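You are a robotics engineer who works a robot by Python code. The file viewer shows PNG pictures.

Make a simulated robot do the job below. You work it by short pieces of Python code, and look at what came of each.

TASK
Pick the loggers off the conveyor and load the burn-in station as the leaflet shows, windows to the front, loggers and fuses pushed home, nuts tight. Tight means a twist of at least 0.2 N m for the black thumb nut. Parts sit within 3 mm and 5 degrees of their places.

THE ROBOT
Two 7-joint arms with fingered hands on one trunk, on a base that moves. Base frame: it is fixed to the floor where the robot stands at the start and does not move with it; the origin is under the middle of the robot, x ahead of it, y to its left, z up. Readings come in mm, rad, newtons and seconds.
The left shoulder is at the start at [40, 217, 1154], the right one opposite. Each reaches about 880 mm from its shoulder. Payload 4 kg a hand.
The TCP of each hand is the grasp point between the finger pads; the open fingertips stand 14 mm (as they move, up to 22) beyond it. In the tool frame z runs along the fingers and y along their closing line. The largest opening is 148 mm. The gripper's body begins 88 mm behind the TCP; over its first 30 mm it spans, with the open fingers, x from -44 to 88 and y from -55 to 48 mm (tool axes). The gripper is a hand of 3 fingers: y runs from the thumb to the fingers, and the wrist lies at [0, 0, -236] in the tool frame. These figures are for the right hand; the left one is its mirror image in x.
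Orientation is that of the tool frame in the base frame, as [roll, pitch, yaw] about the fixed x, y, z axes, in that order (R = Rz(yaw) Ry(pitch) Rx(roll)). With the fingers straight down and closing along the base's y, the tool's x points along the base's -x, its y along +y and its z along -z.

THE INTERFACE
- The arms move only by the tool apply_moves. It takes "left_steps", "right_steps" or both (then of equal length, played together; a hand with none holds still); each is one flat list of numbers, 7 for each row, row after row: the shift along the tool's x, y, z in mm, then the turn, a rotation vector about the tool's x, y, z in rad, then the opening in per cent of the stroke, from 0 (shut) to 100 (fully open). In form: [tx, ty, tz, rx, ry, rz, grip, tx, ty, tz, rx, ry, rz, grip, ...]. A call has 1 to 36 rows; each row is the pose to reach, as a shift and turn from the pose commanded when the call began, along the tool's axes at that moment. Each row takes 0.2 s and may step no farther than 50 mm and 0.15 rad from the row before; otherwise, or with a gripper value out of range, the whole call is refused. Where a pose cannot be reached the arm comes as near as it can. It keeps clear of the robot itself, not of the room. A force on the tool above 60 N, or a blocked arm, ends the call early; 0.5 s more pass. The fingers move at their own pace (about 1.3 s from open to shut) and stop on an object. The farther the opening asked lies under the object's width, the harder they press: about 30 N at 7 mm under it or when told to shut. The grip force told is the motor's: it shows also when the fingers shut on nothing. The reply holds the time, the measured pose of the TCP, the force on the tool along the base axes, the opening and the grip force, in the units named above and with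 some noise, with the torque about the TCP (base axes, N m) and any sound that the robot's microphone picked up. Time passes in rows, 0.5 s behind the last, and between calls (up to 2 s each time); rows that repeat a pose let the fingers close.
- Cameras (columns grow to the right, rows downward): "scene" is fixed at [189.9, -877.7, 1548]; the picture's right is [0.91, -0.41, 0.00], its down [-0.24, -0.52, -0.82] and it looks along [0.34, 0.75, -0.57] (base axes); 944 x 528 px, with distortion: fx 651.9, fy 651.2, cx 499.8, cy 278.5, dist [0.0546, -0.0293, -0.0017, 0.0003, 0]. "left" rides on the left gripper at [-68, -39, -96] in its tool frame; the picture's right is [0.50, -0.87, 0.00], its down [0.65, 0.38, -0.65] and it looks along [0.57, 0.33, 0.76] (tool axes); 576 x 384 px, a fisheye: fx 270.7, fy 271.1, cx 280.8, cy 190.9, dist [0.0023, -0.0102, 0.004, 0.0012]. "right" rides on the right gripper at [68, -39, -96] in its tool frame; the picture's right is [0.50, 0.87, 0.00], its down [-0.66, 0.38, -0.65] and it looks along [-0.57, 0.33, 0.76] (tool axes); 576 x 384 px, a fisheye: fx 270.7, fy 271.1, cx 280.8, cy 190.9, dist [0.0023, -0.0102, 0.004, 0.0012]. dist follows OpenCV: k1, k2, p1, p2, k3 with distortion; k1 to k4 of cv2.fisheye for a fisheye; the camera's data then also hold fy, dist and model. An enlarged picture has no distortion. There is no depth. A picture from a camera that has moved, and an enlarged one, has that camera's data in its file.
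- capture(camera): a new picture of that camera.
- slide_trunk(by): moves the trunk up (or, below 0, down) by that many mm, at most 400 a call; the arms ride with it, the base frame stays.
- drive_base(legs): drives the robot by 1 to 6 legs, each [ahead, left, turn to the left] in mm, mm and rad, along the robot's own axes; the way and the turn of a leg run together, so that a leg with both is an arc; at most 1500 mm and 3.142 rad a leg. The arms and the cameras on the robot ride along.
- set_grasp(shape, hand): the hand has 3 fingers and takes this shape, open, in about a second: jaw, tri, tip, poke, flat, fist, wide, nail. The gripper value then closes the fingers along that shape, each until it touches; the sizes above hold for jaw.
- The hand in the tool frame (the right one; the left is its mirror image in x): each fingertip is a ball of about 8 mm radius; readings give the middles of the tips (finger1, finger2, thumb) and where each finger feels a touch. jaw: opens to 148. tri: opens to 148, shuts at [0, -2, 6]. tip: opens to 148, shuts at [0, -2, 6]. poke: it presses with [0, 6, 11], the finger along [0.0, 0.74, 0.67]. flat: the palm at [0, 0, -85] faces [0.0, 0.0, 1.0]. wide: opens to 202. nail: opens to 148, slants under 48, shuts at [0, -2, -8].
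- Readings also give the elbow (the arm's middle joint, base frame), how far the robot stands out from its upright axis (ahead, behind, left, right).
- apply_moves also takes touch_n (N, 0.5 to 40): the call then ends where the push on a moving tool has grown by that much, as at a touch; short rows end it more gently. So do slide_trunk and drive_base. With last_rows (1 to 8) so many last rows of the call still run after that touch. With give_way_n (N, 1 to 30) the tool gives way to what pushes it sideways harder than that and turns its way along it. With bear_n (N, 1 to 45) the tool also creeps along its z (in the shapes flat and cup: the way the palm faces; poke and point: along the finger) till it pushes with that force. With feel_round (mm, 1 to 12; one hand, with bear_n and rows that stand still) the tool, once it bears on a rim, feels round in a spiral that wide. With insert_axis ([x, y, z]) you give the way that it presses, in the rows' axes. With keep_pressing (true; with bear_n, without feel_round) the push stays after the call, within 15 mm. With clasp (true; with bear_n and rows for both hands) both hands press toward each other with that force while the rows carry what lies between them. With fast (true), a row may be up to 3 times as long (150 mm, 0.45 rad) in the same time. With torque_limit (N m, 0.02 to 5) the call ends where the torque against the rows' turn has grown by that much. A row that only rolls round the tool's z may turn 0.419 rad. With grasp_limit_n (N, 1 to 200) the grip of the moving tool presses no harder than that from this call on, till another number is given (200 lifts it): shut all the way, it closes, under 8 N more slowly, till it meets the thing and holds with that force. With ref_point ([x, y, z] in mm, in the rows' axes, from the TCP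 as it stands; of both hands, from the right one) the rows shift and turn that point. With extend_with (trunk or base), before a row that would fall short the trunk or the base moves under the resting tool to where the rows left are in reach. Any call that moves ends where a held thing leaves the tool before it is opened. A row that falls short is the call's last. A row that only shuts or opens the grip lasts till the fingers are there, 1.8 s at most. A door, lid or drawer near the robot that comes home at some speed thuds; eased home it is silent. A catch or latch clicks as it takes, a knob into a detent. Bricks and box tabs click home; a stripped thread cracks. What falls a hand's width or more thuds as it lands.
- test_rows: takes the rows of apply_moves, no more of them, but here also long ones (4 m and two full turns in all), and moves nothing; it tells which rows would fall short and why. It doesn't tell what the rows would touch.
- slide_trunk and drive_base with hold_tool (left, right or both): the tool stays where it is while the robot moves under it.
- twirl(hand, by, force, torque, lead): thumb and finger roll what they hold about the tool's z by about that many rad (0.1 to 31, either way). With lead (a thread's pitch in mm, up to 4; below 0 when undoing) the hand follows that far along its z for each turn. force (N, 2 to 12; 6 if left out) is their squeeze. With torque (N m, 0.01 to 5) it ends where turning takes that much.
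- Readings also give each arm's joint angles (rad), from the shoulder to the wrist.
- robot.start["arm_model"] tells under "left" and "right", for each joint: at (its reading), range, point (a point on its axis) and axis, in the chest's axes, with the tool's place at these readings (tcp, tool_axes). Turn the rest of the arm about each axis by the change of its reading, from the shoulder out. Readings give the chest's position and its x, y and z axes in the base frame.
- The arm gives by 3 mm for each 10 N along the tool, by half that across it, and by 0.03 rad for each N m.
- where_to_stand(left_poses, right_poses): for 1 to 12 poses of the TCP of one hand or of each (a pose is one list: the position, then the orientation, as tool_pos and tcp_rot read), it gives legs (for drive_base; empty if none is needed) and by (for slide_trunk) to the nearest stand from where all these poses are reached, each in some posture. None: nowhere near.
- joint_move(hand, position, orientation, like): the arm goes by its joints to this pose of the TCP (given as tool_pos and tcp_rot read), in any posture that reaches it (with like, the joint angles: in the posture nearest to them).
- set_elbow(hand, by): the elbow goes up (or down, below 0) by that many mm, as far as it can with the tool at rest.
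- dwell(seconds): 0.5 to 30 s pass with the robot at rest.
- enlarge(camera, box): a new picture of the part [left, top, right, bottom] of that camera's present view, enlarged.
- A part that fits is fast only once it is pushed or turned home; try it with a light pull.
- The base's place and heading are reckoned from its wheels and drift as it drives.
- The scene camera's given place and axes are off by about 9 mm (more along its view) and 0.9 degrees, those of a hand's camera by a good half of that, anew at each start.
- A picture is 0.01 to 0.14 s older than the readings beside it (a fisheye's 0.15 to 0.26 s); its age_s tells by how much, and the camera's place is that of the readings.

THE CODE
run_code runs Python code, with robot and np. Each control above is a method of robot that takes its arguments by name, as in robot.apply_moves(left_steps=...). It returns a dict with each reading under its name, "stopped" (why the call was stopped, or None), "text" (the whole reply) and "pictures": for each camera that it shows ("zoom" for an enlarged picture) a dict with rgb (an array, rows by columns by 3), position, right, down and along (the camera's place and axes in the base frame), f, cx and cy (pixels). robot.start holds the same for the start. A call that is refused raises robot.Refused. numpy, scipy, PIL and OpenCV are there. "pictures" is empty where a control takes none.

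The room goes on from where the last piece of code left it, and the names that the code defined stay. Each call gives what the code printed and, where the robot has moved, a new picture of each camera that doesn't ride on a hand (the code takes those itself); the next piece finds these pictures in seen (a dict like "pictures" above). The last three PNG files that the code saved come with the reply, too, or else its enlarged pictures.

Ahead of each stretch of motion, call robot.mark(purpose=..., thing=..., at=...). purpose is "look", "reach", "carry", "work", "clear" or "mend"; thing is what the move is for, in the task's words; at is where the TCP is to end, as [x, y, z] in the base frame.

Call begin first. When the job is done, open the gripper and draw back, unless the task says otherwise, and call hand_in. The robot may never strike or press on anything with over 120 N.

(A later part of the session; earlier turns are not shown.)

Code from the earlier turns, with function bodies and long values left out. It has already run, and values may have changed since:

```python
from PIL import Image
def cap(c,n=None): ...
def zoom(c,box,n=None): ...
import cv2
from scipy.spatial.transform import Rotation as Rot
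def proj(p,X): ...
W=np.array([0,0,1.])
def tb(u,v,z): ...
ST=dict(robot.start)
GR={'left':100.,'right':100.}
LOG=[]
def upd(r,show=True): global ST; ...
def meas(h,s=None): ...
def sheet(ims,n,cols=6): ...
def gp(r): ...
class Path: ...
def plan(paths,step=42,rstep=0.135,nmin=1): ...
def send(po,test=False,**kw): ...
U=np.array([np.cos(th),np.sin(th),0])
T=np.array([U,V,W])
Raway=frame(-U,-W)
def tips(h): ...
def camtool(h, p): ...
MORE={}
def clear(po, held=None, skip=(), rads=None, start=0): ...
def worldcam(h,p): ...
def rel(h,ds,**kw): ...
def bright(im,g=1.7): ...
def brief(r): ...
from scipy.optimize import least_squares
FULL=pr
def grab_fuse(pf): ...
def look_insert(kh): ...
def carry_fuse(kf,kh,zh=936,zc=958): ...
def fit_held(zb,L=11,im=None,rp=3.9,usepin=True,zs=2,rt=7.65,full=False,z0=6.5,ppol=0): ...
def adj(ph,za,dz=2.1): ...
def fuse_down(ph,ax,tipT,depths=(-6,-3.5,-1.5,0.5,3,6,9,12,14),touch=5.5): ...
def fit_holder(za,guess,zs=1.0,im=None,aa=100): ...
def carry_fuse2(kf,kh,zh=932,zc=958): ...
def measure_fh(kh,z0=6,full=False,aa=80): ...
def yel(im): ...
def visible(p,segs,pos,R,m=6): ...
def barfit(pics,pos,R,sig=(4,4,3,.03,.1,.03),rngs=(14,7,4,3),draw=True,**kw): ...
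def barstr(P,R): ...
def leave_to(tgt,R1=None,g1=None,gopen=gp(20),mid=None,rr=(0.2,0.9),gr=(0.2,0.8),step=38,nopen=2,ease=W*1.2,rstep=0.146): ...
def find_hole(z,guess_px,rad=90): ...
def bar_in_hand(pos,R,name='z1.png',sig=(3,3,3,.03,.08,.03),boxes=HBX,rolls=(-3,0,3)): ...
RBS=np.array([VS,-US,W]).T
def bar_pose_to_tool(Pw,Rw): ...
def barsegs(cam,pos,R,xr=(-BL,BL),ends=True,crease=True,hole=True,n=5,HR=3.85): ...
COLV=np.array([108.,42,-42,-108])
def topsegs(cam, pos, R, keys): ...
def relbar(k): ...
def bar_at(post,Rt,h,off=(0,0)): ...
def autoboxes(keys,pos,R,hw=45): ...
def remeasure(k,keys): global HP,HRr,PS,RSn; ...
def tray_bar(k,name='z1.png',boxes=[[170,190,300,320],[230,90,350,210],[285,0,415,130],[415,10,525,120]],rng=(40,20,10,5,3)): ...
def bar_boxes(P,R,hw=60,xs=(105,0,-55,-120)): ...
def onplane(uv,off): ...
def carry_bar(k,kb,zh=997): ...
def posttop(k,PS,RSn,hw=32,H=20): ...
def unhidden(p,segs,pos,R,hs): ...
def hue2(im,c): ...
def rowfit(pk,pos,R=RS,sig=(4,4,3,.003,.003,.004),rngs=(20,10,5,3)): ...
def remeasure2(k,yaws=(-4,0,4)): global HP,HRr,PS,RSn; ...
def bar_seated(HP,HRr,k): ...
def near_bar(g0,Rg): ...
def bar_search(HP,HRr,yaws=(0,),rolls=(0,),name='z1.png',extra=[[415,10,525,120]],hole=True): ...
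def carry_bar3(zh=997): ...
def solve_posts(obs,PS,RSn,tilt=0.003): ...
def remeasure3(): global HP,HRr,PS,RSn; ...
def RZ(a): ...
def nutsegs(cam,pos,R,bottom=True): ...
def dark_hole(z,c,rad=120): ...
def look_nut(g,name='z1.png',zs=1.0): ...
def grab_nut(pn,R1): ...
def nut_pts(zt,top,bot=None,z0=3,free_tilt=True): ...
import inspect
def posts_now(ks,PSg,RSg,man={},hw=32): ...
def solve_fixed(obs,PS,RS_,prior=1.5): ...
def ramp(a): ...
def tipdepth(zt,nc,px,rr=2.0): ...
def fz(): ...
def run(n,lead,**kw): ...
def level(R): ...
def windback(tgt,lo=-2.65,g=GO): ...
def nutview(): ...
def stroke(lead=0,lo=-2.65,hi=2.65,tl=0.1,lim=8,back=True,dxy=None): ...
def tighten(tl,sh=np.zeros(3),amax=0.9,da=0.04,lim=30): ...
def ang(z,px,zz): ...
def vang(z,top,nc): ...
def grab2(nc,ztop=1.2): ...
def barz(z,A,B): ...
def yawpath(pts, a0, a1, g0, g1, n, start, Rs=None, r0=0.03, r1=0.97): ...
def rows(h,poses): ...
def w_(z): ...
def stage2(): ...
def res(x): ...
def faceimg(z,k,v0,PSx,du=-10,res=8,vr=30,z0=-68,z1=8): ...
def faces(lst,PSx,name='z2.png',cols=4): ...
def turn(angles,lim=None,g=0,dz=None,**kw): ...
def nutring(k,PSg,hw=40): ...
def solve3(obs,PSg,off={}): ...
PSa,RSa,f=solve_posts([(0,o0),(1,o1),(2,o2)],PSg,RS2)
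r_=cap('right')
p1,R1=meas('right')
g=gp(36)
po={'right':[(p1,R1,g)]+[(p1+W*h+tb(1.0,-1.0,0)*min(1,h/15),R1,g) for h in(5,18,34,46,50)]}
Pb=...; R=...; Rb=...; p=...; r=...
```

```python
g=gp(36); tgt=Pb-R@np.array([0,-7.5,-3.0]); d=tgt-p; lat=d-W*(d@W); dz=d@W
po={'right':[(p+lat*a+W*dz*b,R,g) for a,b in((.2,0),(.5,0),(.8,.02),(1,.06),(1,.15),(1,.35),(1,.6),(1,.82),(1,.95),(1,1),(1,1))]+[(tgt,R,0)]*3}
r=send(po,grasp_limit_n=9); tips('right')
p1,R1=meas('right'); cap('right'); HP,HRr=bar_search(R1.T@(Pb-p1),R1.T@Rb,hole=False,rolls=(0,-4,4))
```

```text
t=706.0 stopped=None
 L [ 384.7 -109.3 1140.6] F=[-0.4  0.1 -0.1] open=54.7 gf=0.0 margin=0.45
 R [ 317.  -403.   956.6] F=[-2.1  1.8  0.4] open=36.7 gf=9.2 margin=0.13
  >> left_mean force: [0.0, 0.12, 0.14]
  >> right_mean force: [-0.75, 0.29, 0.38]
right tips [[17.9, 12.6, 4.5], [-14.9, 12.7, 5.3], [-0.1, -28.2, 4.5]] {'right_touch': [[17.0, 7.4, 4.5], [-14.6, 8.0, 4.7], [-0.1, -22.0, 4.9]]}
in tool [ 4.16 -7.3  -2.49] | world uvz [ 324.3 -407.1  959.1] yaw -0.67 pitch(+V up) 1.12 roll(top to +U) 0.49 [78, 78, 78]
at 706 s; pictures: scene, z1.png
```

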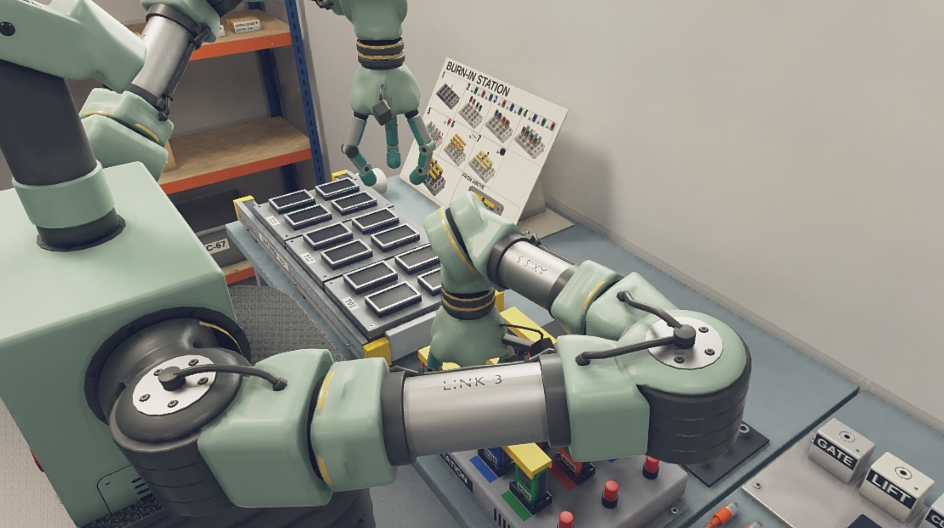

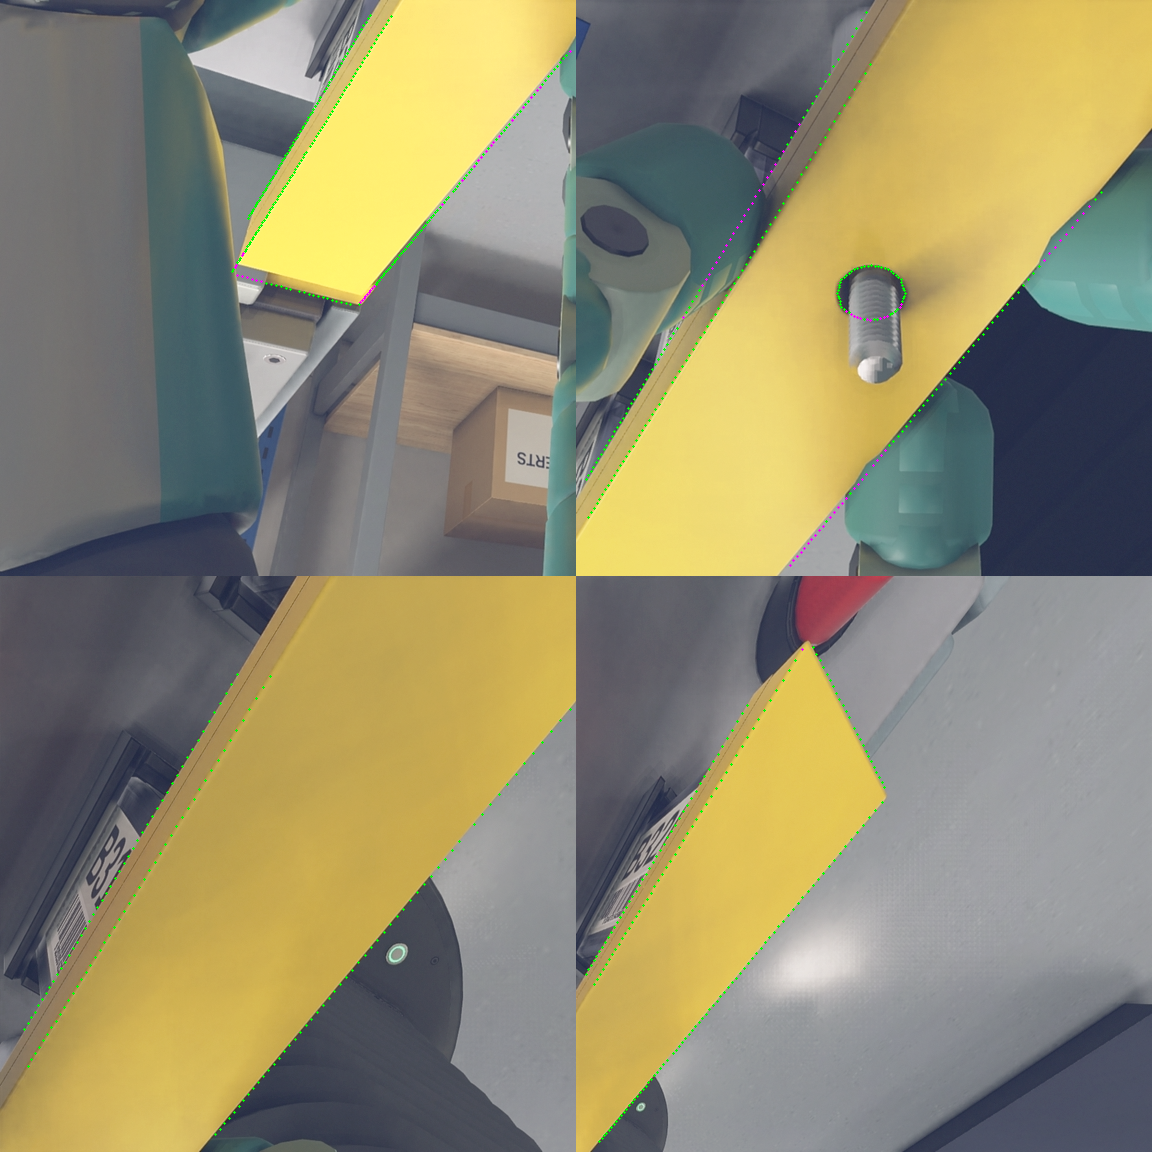

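```python
r=rel('right',[(W*h+tb(-0.6,0.6,0),0) for h in(1,2.5,4.5,7,11,16,21,26,30)],touch_n=4); tips('right')
r_=cap('right'); r_=cap('right'); Image.fromarray(bright(r_['rgb'],1.4)).resize((1728,1152),Image.BICUBIC).save('r.png')
HP,HRr=bar_search(HP,HRr,rolls=(0,-4,4))
```

```text
t=708.3 stopped=None
 L [ 384.8 -109.5 1140.5] F=[-0.2  0.  -0.1] open=54.7 gf=0.1 margin=0.45
 R [ 316.3 -402.8  986.4] F=[-0.5  0.1 -0.1] open=35.9 gf=9.1 margin=0.14
right tips [[17.4, 11.6, 4.3], [-14.2, 10.9, 4.8], [0.3, -29.2, 5.9]] {'right_touch': [[17.9, 4.9, 4.1], [-13.9, 5.4, 5.0], [-0.6, -24.5, 6.1]]}
in tool [ 4.07 -9.66 -1.08] | world uvz [ 325.9 -406.9  987.5] yaw 0.11 pitch(+V up) 0.99 roll(top to +U) 2.38 [92, 92, 92]
at 708 s; pictures: scene, r.png, z1.png
```

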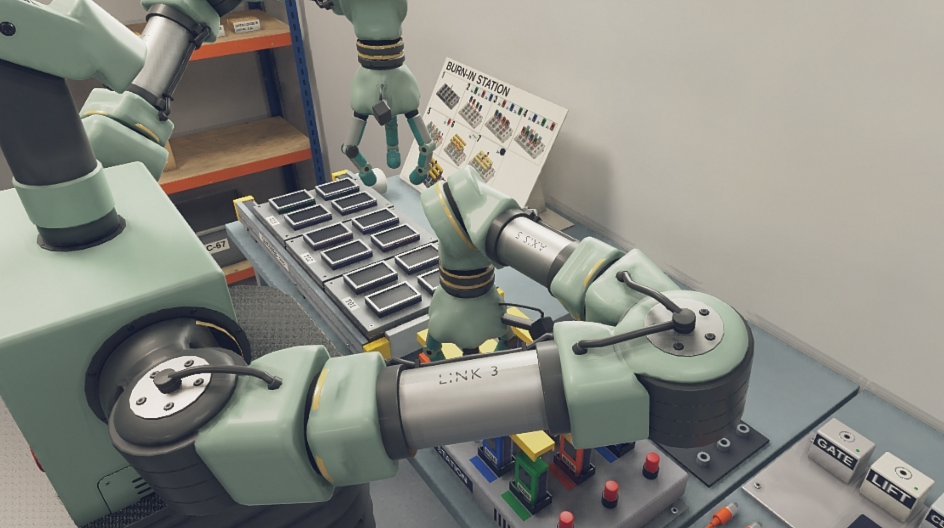

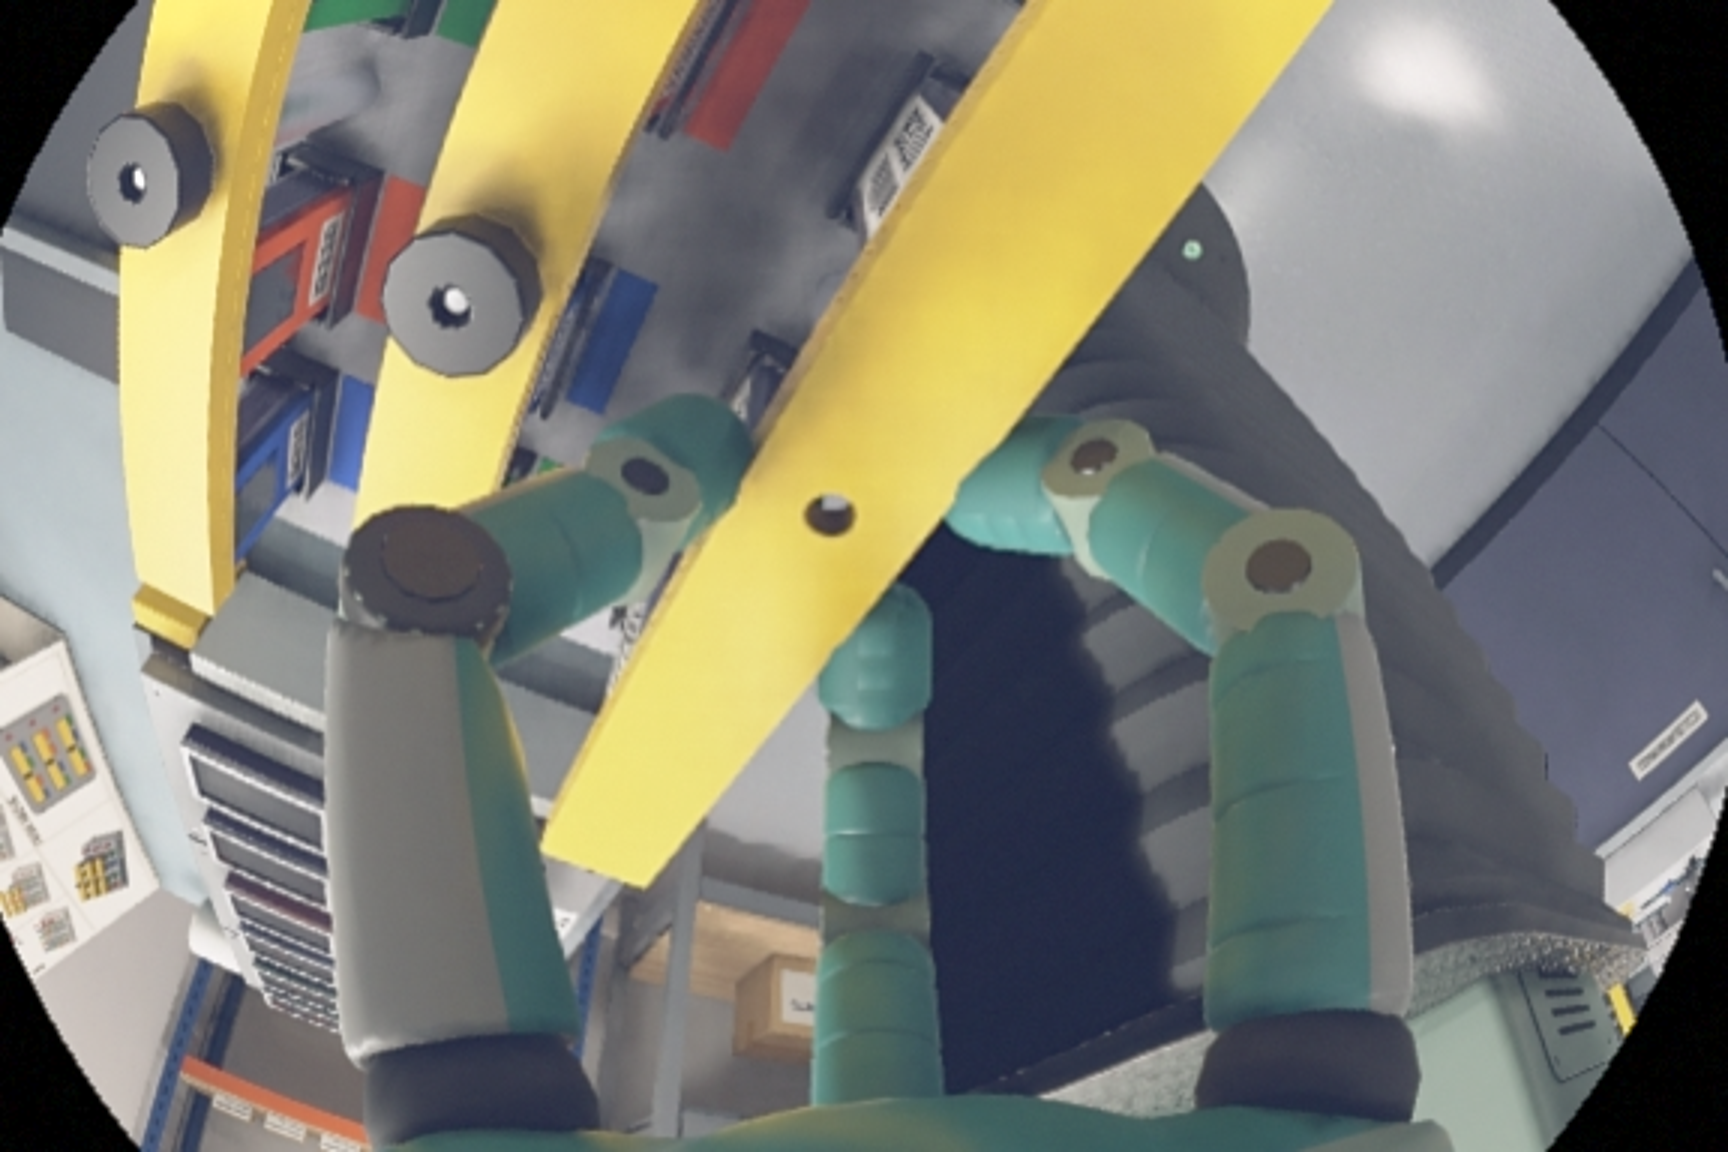

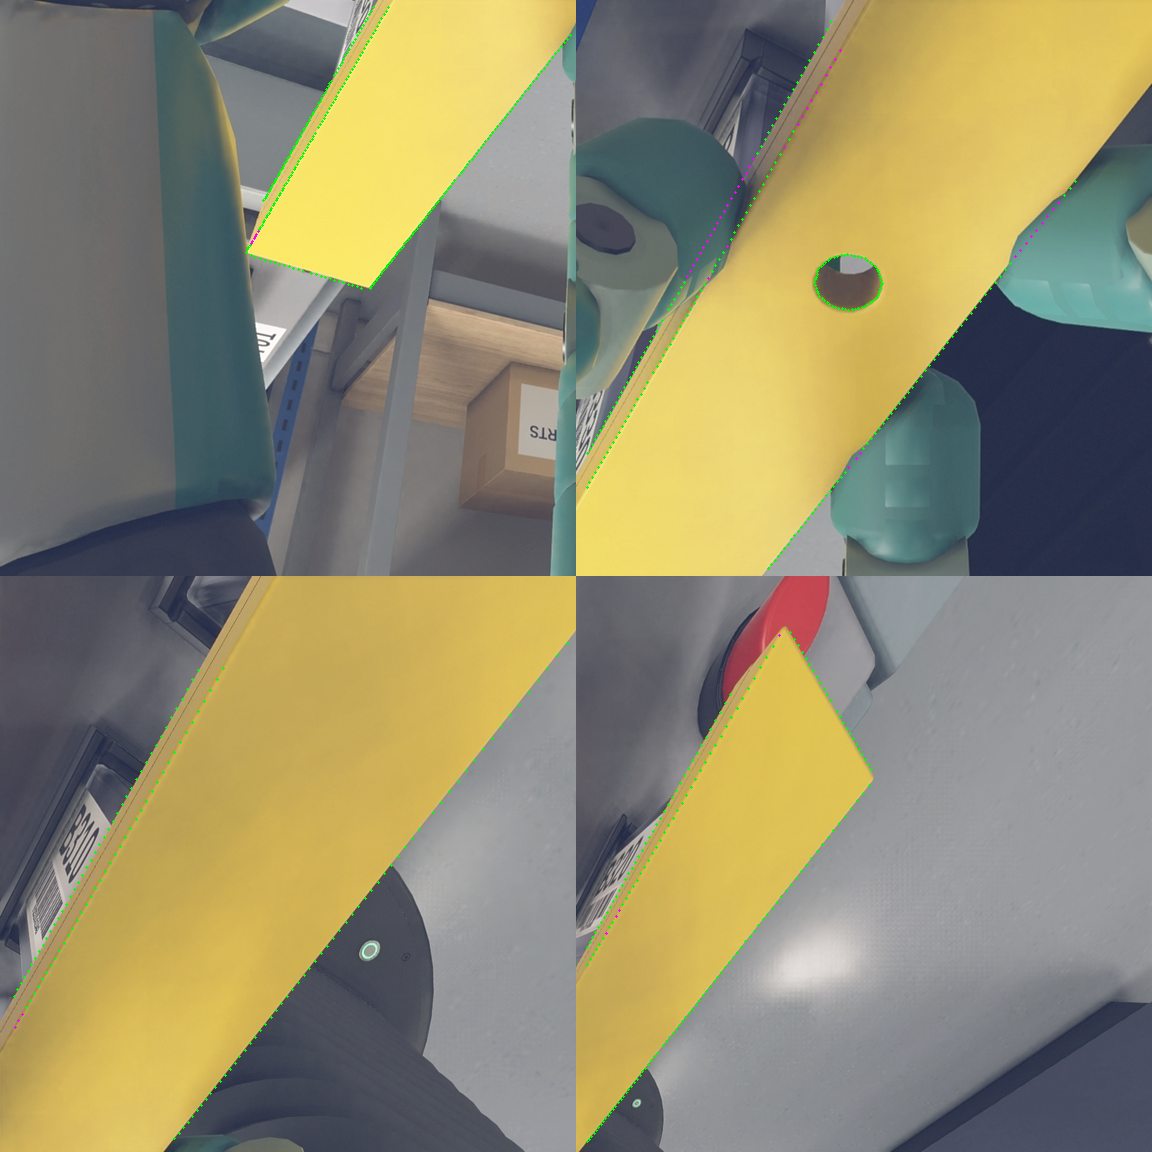

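```python
SB0=MORE.pop('sb0',None); p0,R0=meas('right'); tgt,R1=bar_pose_to_tool(tb(603,-364,879),RBS); qt=T@tgt; print(qt)
pts=[p0+W*16+U*3,tb(400,-396,1014),tb(500,-380,1012),tb(qt[0]-8,qt[1]-2,975),tgt+W*35,tgt]
po=plan([Path('right',pts,R1,0,rr=(0.1,0.9))],step=36); po['right'].append(po['right'][-1]); print([tuple(int(round(y)) for y in T@x[0]) for x in po['right']])
c=clear(po,held=('right',HP,HRr,(125,14.5,6.5),(0,0,-6.5)),start=1); t=send(po,test=True); print(t)
if t.startswith('every') and c>2:
    robot.mark(purpose='mend',thing='front bar',at=[float(x) for x in tgt-W*10])
    r=send(po,grasp_limit_n=10); tips('right'); cap('right'); HP,HRr=bar_search(HP,HRr,rolls=(0,-4,4))
    r_=cap('right'); Image.fromarray(bright(r_['rgb'],1.4)).resize((1152,768)).save('r.png')
```

```text
[ 593.37 -360.02  877.43]
[(321, -403, 994), (337, -401, 1003), (365, -399, 1009), (399, -395, 1012), (433, -391, 1013), (466, -385, 1012), (500, -379, 1007), (532, -373, 998), (562, -367, 983), (585, -362, 958), (591, -361, 926), (593, -360, 902), (593, -360, 886), (593, -360, 877), (593, -360, 877)]
clearance [(11.5, 'r:post0', 1), (12.3, 'held:post0', 1), (14.6, 'r:table', 13), (17.5, 'r:pn1', 2), (17.9, 'held:table', 13)] rows 15
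every row is in reach
t=711.5 stopped=None
 L [ 384.8 -108.6 1139.7] F=[-0.   0.8  0.9] open=54.7 gf=0.0 margin=0.46
 R [ 592.6 -359.3  876.8] F=[ 0.2 -0.5 -0.4] open=35.6 gf=10.2 margin=0.70
right tips [[16.4, 10.6, 3.2], [-13.7, 10.2, 4.5], [0.1, -30.3, 6.1]] {'right_touch': [[16.1, 4.2, 4.1], [-12.7, 5.3, 4.6], [0.2, -25.3, 5.9]]}
in tool [  4.8  -10.12  -1.13] | world uvz [ 602.7 -364.1  878.4] yaw 0.88 pitch(+V up) 2.03 roll(top to +U) 1.65 [94, 94, 94]
at 712 s; pictures: scene, z1.png, r.png
```

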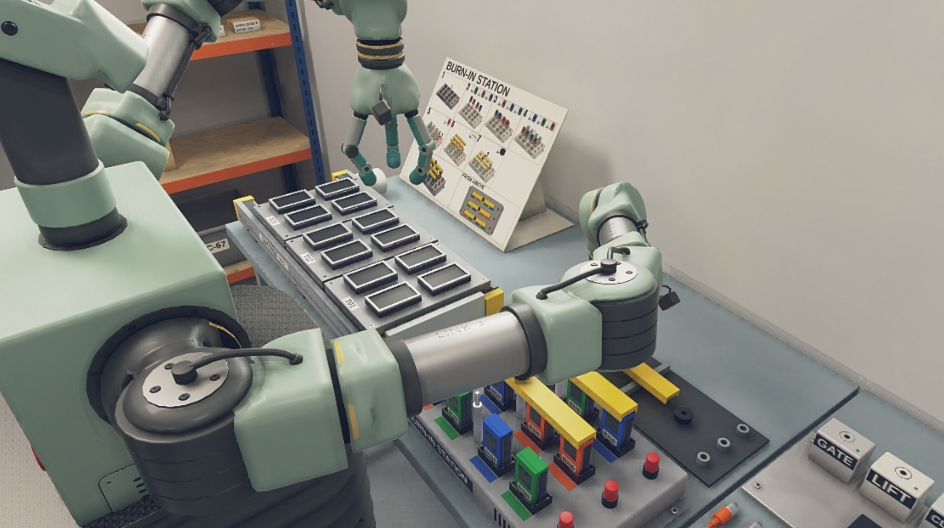

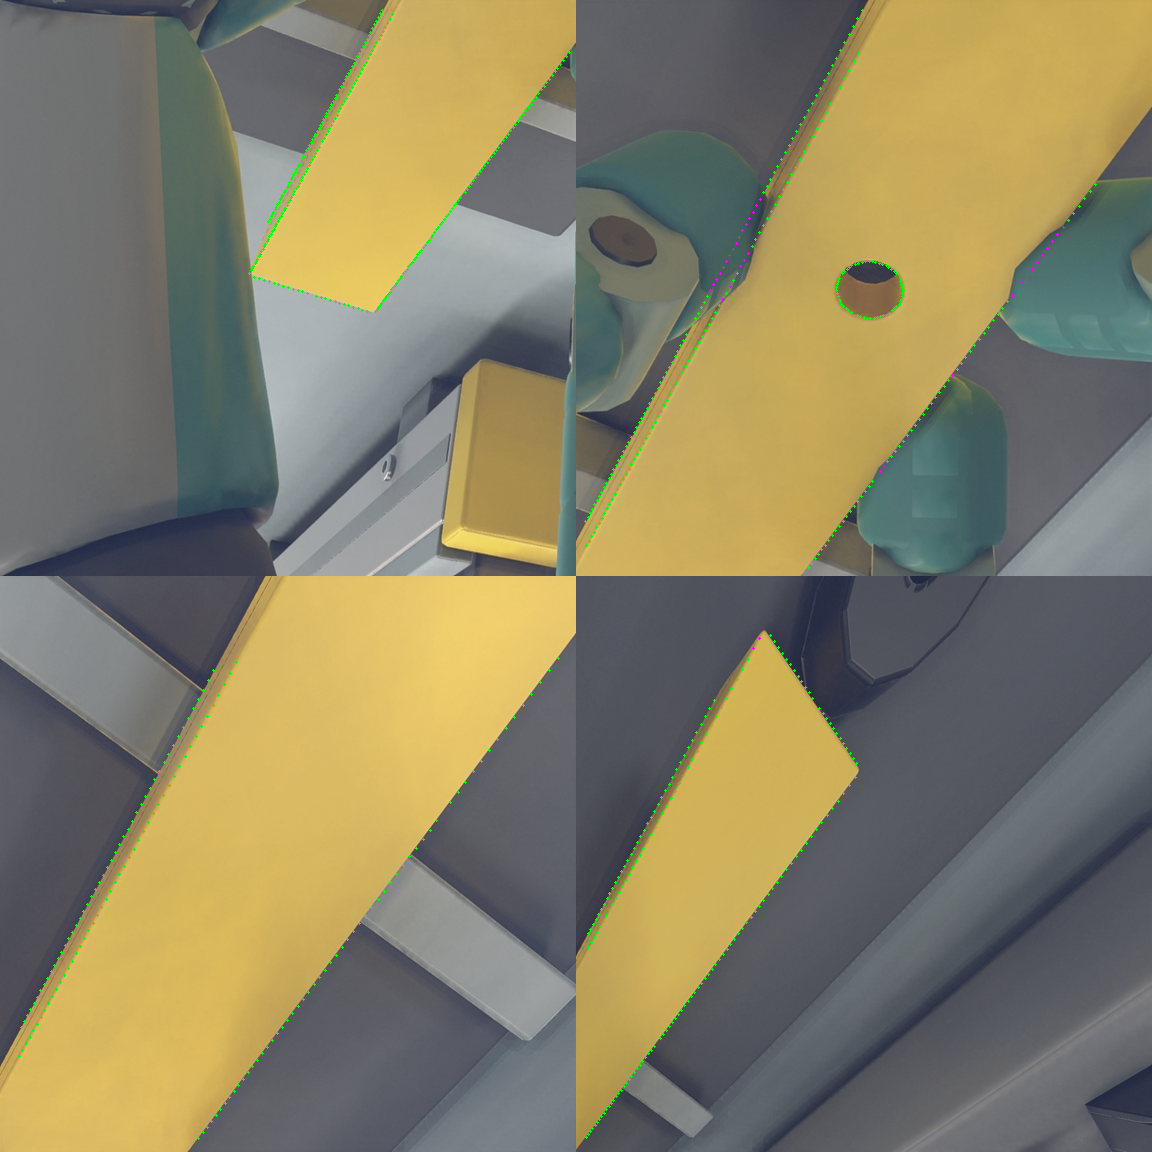

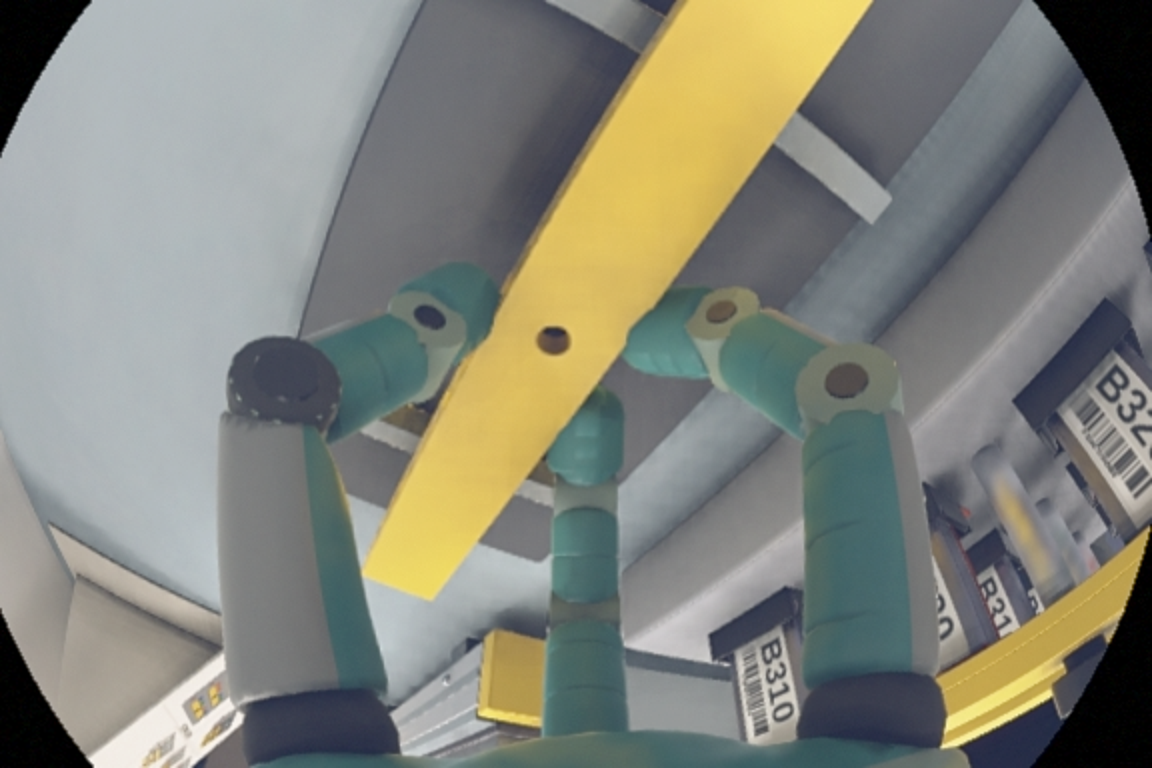

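```python
r=rel('right',[(-W*h,0) for h in(3,5.5,7.5,9,10.5,12,13.5)],touch_n=2.5); tips('right')
cap('right'); HP,HRr=bar_search(HP,HRr,rolls=(0,),name='z2.png')
zs=zoom('scene',[430,380,570,520]); Image.fromarray(bright(zs['rgb'],1.3)).resize((1100,1100),Image.BICUBIC).save('z1.png')
```

```text
t=713.2 stopped=stopped in row 6 (right hand): the force on the tool changed by as much as was asked; the commanded pose now lies on the row's line, as far along as the tool got
 L [ 384.9 -108.7 1139.6] F=[-0.2 -0.6  0.2] open=54.7 gf=0.0 margin=0.46
 R [ 595.6 -360.5  869.5] F=[ 0.3 -0.4  0.8] open=35.6 gf=10.4 margin=0.69
right tips [[16.4, 10.6, 3.2], [-13.7, 10.2, 4.5], [0.1, -30.3, 6.1]] {'right_touch': [[16.0, 3.9, 4.0], [-12.7, 4.6, 3.7], [-0.1, -25.7, 5.9]]}
in tool [  4.69 -10.25  -1.5 ] | world uvz [ 605.8 -365.1  871.5] yaw 1.22 pitch(+V up) 0.22 roll(top to +U) 1.14 [94]
at 713 s; pictures: scene, z2.png, z1.png
```

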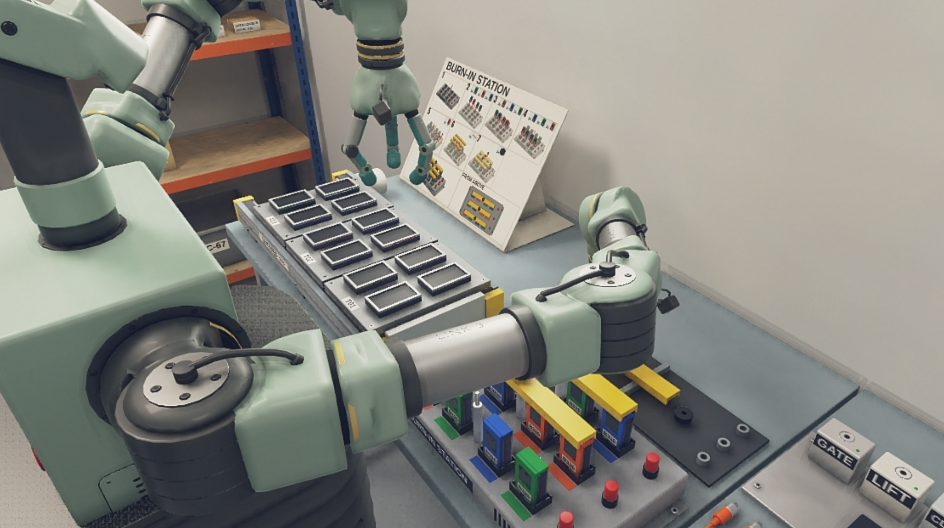

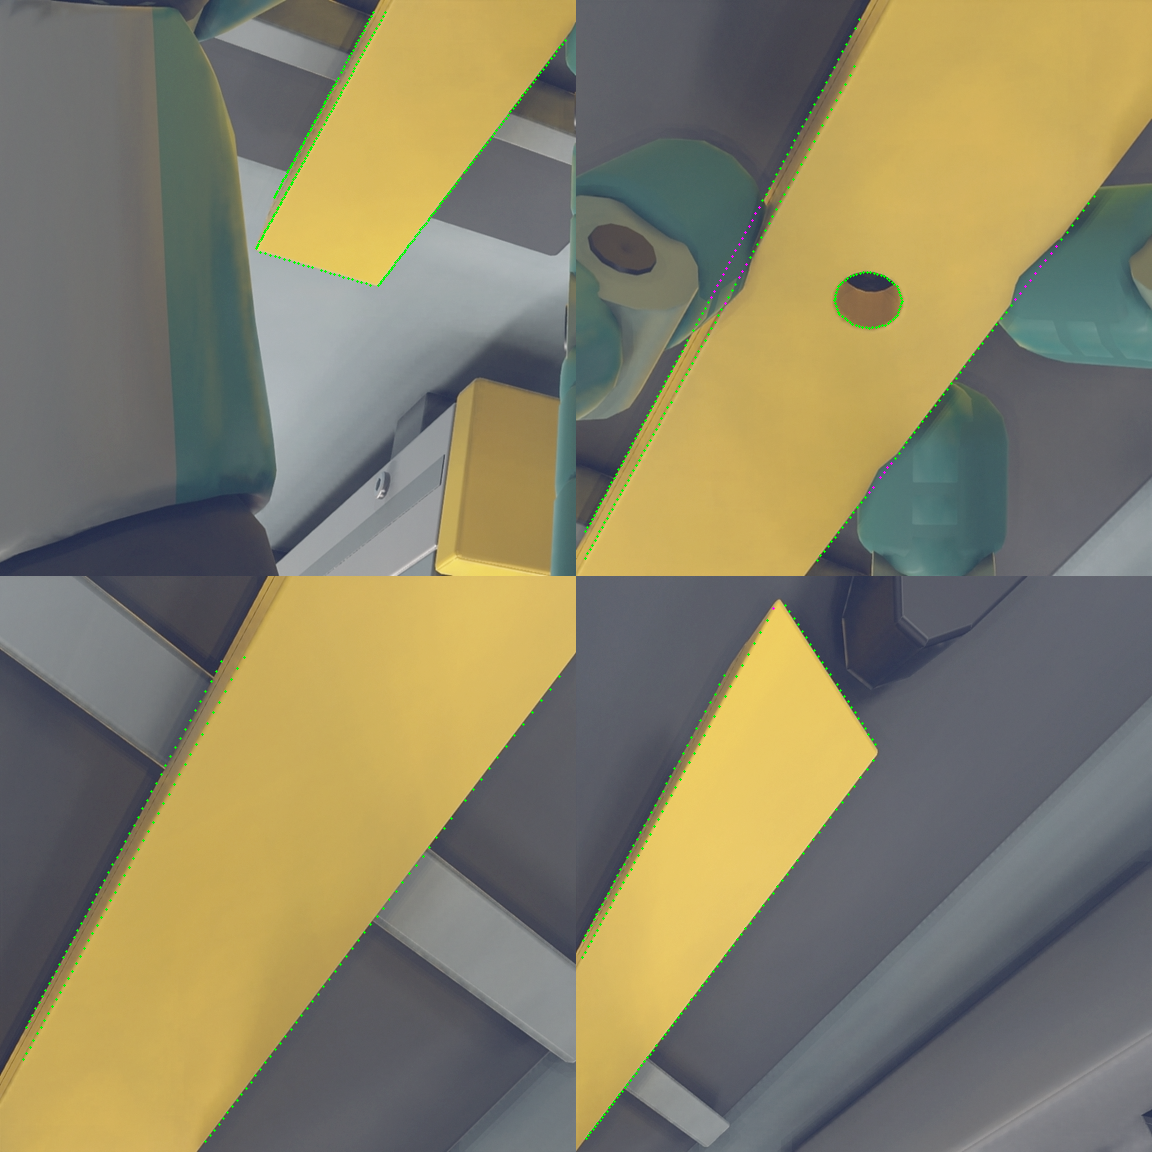

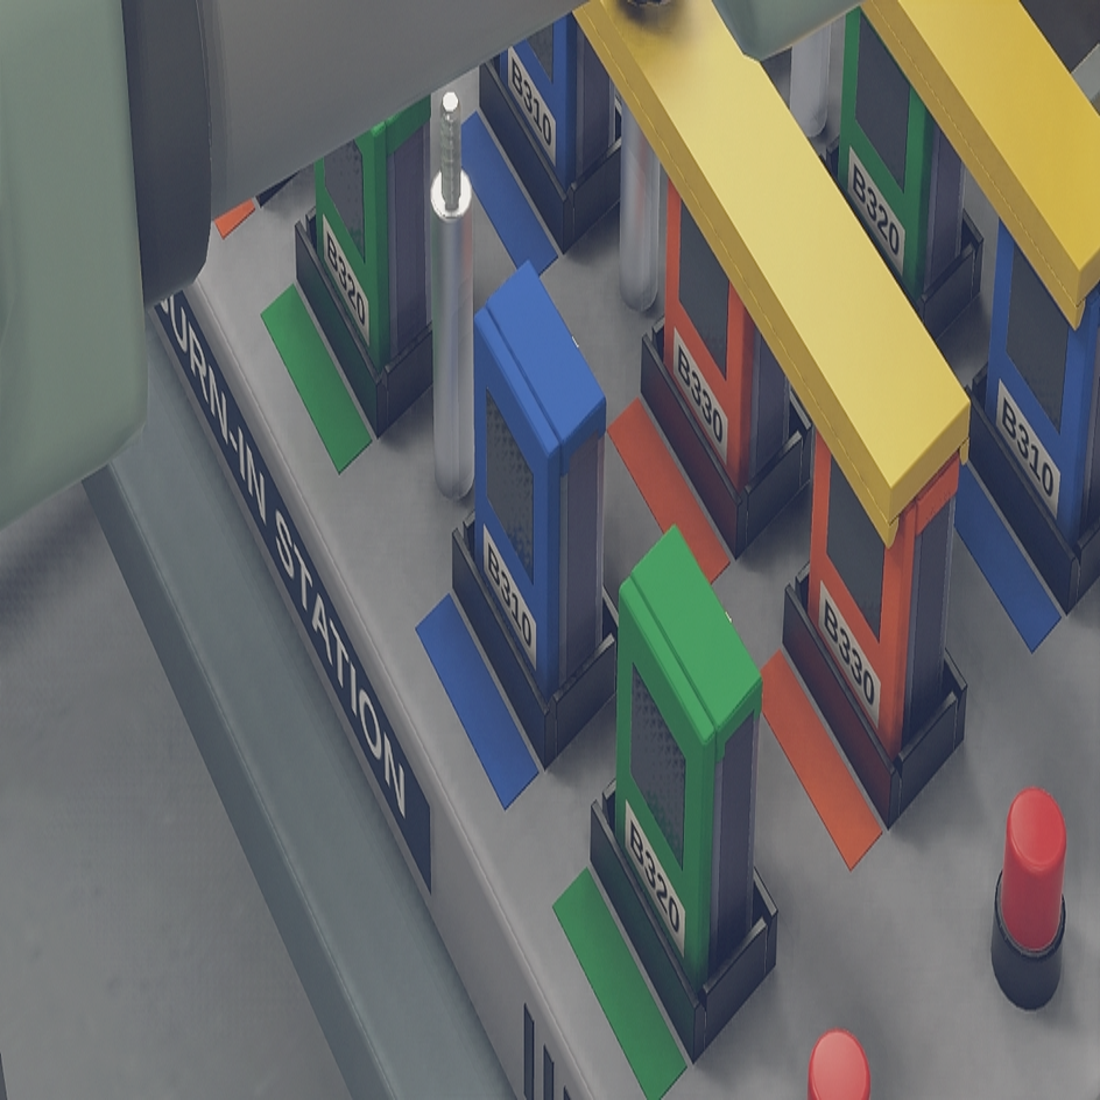

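```python
p0,R0=meas('right'); BARX=(p0+R0@HP,R0@HRr); MORE['bar0']=(BARX[0]-W*6.5,(14.5,125,6.5))
def LGP(j): return PSa+RSa@[-140,COLV[j],0]
R1=Raway.copy(); print(np.degrees(Rot.from_matrix(RSa@T@np.eye(3)).as_rotvec()) if False else '', T@LGP(0))
RL_=Rot.from_rotvec([0,0,np.arctan2(RSa[1,0],RSa[0,0])-np.arctan2(U[1],U[0])]).as_matrix()@Raway
tgt=LGP(0)-RL_@np.array([0,-9,0])+W*25
po=leave_to(tgt,RL_,gp(31),gp(36),mid=[p0+W*30,p0+W*85,tb(520,-345,1003),tb(420,-320,1006),tgt+W*24+U*8,tgt],rr=(0.15,0.9),nopen=1); po['right'].append(po['right'][-1])
c=clear(po,start=3); t=send(po,test=True); print(t)
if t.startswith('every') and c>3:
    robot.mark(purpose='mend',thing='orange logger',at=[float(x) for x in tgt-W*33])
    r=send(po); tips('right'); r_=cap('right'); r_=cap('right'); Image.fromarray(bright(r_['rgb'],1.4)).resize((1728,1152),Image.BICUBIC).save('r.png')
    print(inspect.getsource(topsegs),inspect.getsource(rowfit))
```

```text
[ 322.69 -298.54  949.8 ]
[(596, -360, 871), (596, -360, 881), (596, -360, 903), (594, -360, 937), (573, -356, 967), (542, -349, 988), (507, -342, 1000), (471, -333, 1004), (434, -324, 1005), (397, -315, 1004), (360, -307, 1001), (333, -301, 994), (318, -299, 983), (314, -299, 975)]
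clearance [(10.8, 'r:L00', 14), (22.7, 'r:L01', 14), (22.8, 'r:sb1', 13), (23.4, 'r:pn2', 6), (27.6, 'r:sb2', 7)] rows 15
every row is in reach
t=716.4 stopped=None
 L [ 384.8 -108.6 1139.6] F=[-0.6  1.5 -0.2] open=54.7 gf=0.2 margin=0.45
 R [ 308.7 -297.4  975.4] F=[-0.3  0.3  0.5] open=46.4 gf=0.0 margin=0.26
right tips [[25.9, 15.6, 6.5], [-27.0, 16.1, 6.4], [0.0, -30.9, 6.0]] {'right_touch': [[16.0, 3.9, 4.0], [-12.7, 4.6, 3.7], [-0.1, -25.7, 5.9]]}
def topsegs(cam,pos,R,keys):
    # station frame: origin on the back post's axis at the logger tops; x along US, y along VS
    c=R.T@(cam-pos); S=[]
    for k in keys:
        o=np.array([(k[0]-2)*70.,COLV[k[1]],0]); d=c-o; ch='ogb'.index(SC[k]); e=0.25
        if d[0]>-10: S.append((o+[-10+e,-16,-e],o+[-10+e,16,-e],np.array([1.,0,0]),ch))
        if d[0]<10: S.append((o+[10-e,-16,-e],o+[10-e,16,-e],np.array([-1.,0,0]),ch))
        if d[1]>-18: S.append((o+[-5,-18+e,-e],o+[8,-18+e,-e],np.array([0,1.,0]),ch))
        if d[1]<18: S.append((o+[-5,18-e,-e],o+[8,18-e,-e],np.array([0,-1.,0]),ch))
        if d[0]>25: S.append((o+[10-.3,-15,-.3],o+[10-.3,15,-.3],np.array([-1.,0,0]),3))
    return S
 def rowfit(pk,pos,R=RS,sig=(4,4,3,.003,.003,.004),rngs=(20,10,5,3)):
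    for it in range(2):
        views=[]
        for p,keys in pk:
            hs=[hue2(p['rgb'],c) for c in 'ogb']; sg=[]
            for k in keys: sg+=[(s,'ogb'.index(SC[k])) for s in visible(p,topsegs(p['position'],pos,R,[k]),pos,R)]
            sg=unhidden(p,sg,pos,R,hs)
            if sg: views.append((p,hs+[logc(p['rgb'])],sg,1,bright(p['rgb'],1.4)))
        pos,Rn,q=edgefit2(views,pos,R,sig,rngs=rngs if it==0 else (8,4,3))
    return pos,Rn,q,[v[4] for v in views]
at 716 s; pictures: scene, r.png
```

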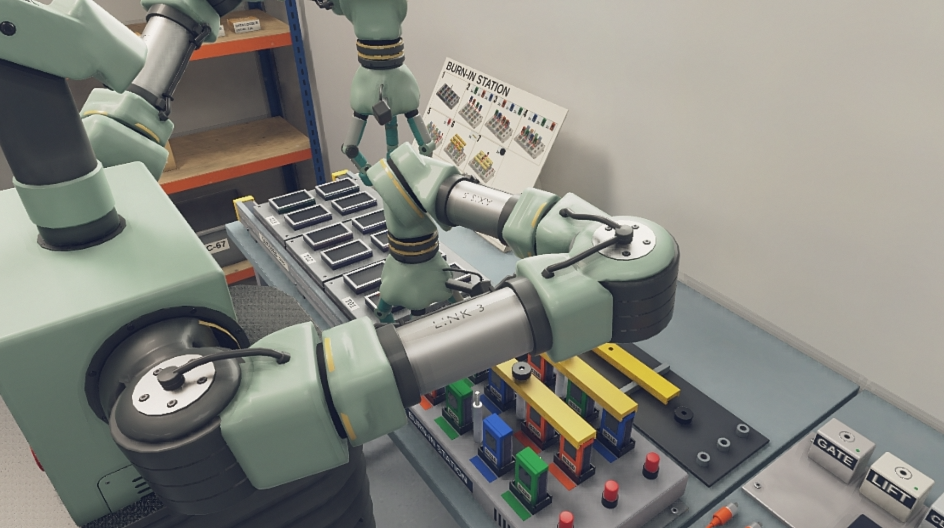

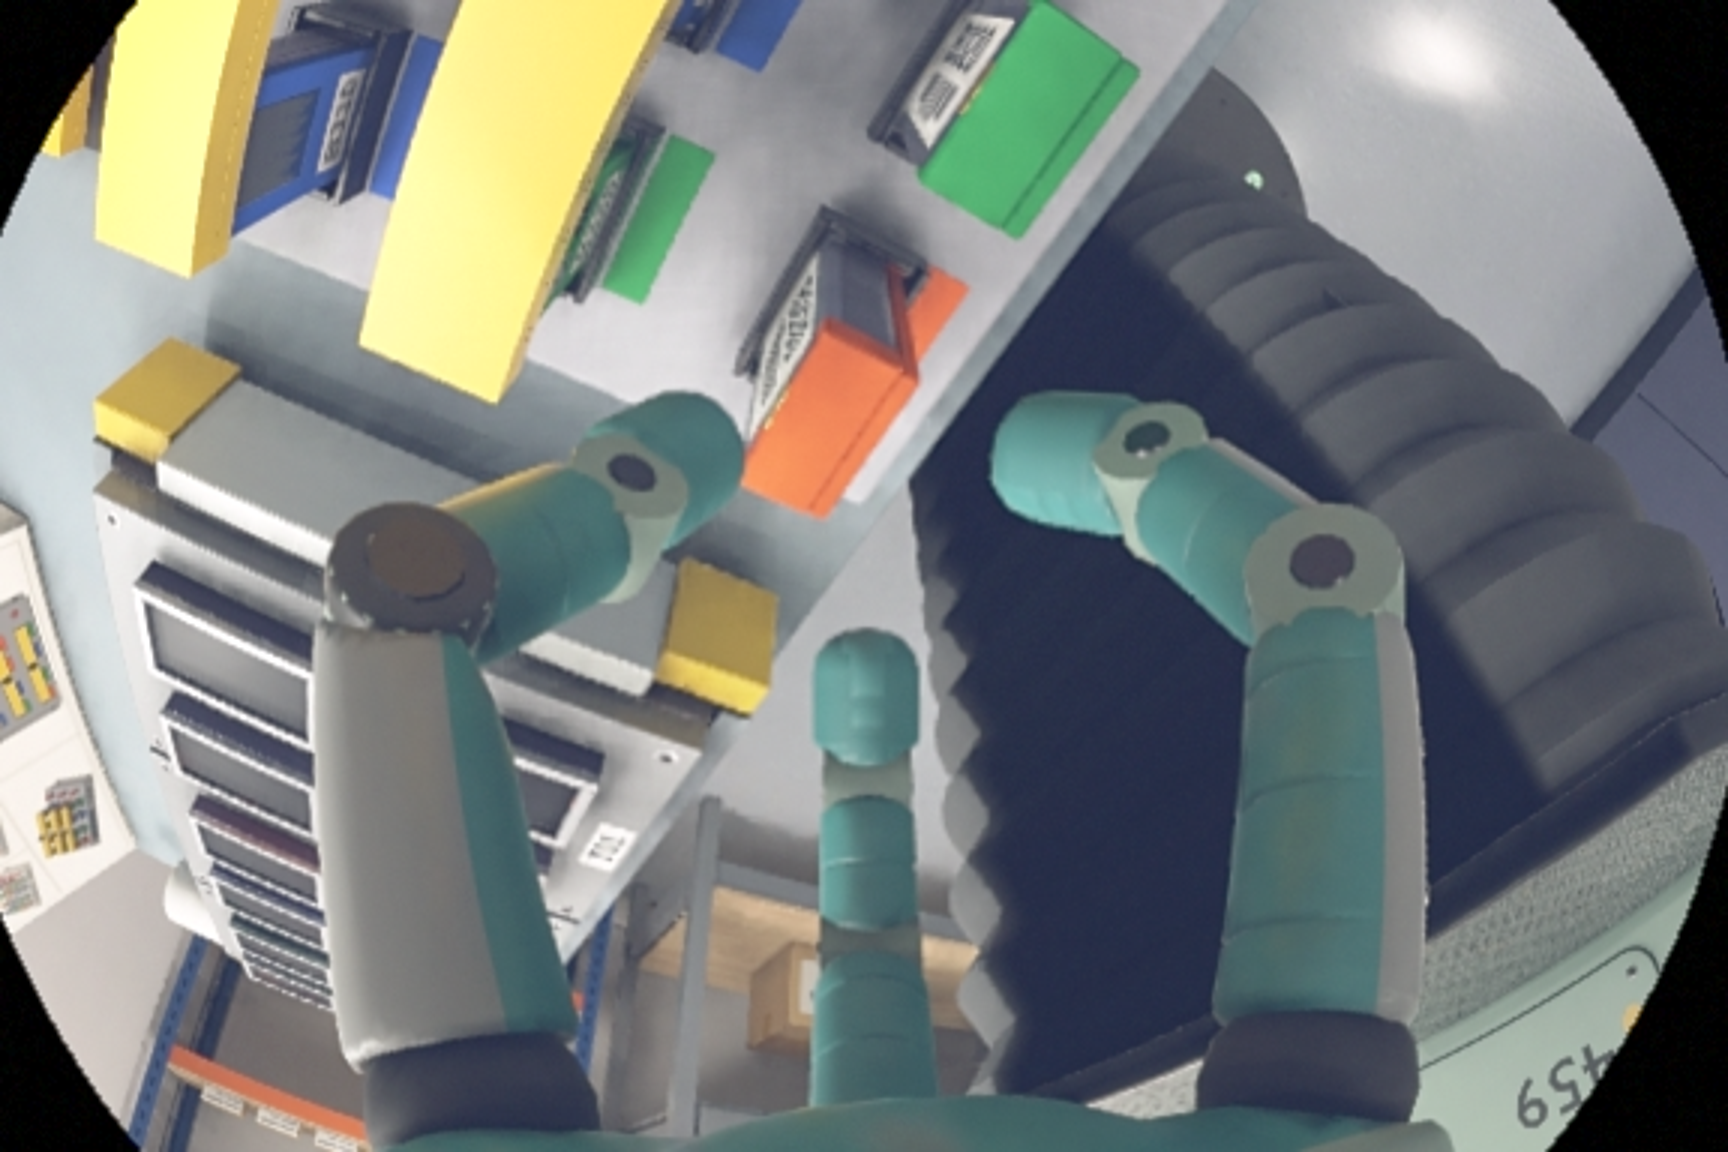

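```python
def logtop(j,guess,name='z1.png'):
    c=proj(worldcam('right',dict(FULL)),guess)[0]; c=np.clip(c,[55,55],[521,329]); z=worldcam('right',zoom('right',[c[0]-55,c[1]-55,c[0]+55,c[1]+55]))
    off=RSa@[-140,COLV[j],0]; pos,Rn,q,im=rowfit([(z,[(0,j)])],guess-off,RSa,sig=(4,4,1.5,1e-4,1e-4,1e-4),rngs=(30,14,6,3)); sheet(im,name,1)
    X=pos+Rn@[-140,COLV[j],0]; p,R=meas('right'); print('top',T@X,'in tool',R.T@(X-p),q); return X
X=logtop(0,LGP(0))
```

```text
top [ 322.69 -299.45  949.71] in tool [  1.99 -13.93  25.75] ['0/9.0 100/-0.0']
at 716 s; pictures: z1.png
```

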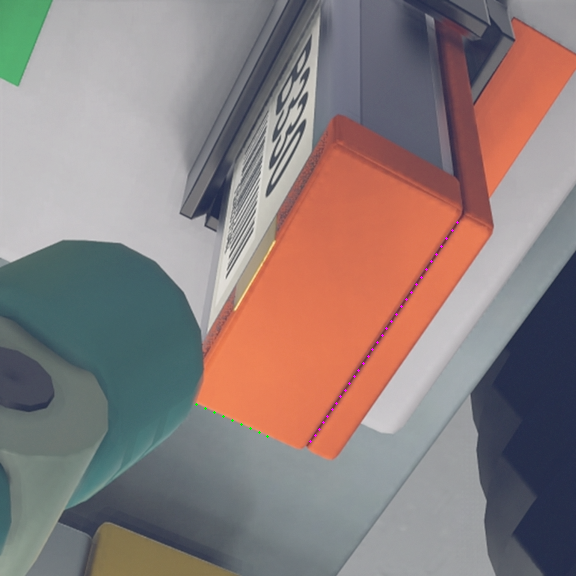

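```python
def corners_tool(z,px,zt0):
    px=np.array(px,float)
    def res(x):
        c,s=np.cos(x[3]),np.sin(x[3]); C=np.array([(17.7,9.7),(-17.7,9.7),(-17.7,-9.7),(17.7,-9.7)]); P=np.c_[x[0]+C[:,0]*c-C[:,1]*s,x[1]+C[:,0]*s+C[:,1]*c,np.full(4,x[2]+.3)]
        return np.r_[(proj(z,P)-px).ravel()/2,(x[2]-zt0)/1.0]
    s=least_squares(res,[0,-9,zt0,0]); print('top in tool',s.x[:3],'yaw',np.degrees(s.x[3]),np.round(s.fun,1)); return s.x[:3]
c=proj(worldcam('right',dict(FULL)),LGP(0))[0]; z=camtool('right',zoom('right',[c[0]-55,c[1]-55,c[0]+55,c[1]+55])); im=bright(z['rgb'],1.3).copy()
Xt=corners_tool(z,[(492,228),(332,458),(198,403),(338,141)],25.7)
for x,y in proj(z,Xt+np.array([(17.7,9.7,.3),(-17.7,9.7,.3),(-17.7,-9.7,.3),(17.7,-9.7,.3)])): cv2.circle(im,(int(x),int(y)),3,(255,0,255),1)
Image.fromarray(im).save('z1.png'); print(T@meas('right')[0], z.get('age_s'))
```

```text
top in tool [ 0.57 -8.79 28.5 ] yaw -0.7808484208686304 [ 2.2 -0.2  3.   2.  -3.4 -2.5 -1.6  1.1  2.8]
[ 308.67 -297.4   975.4 ] 0.189
at 716 s; pictures: z1.png
```

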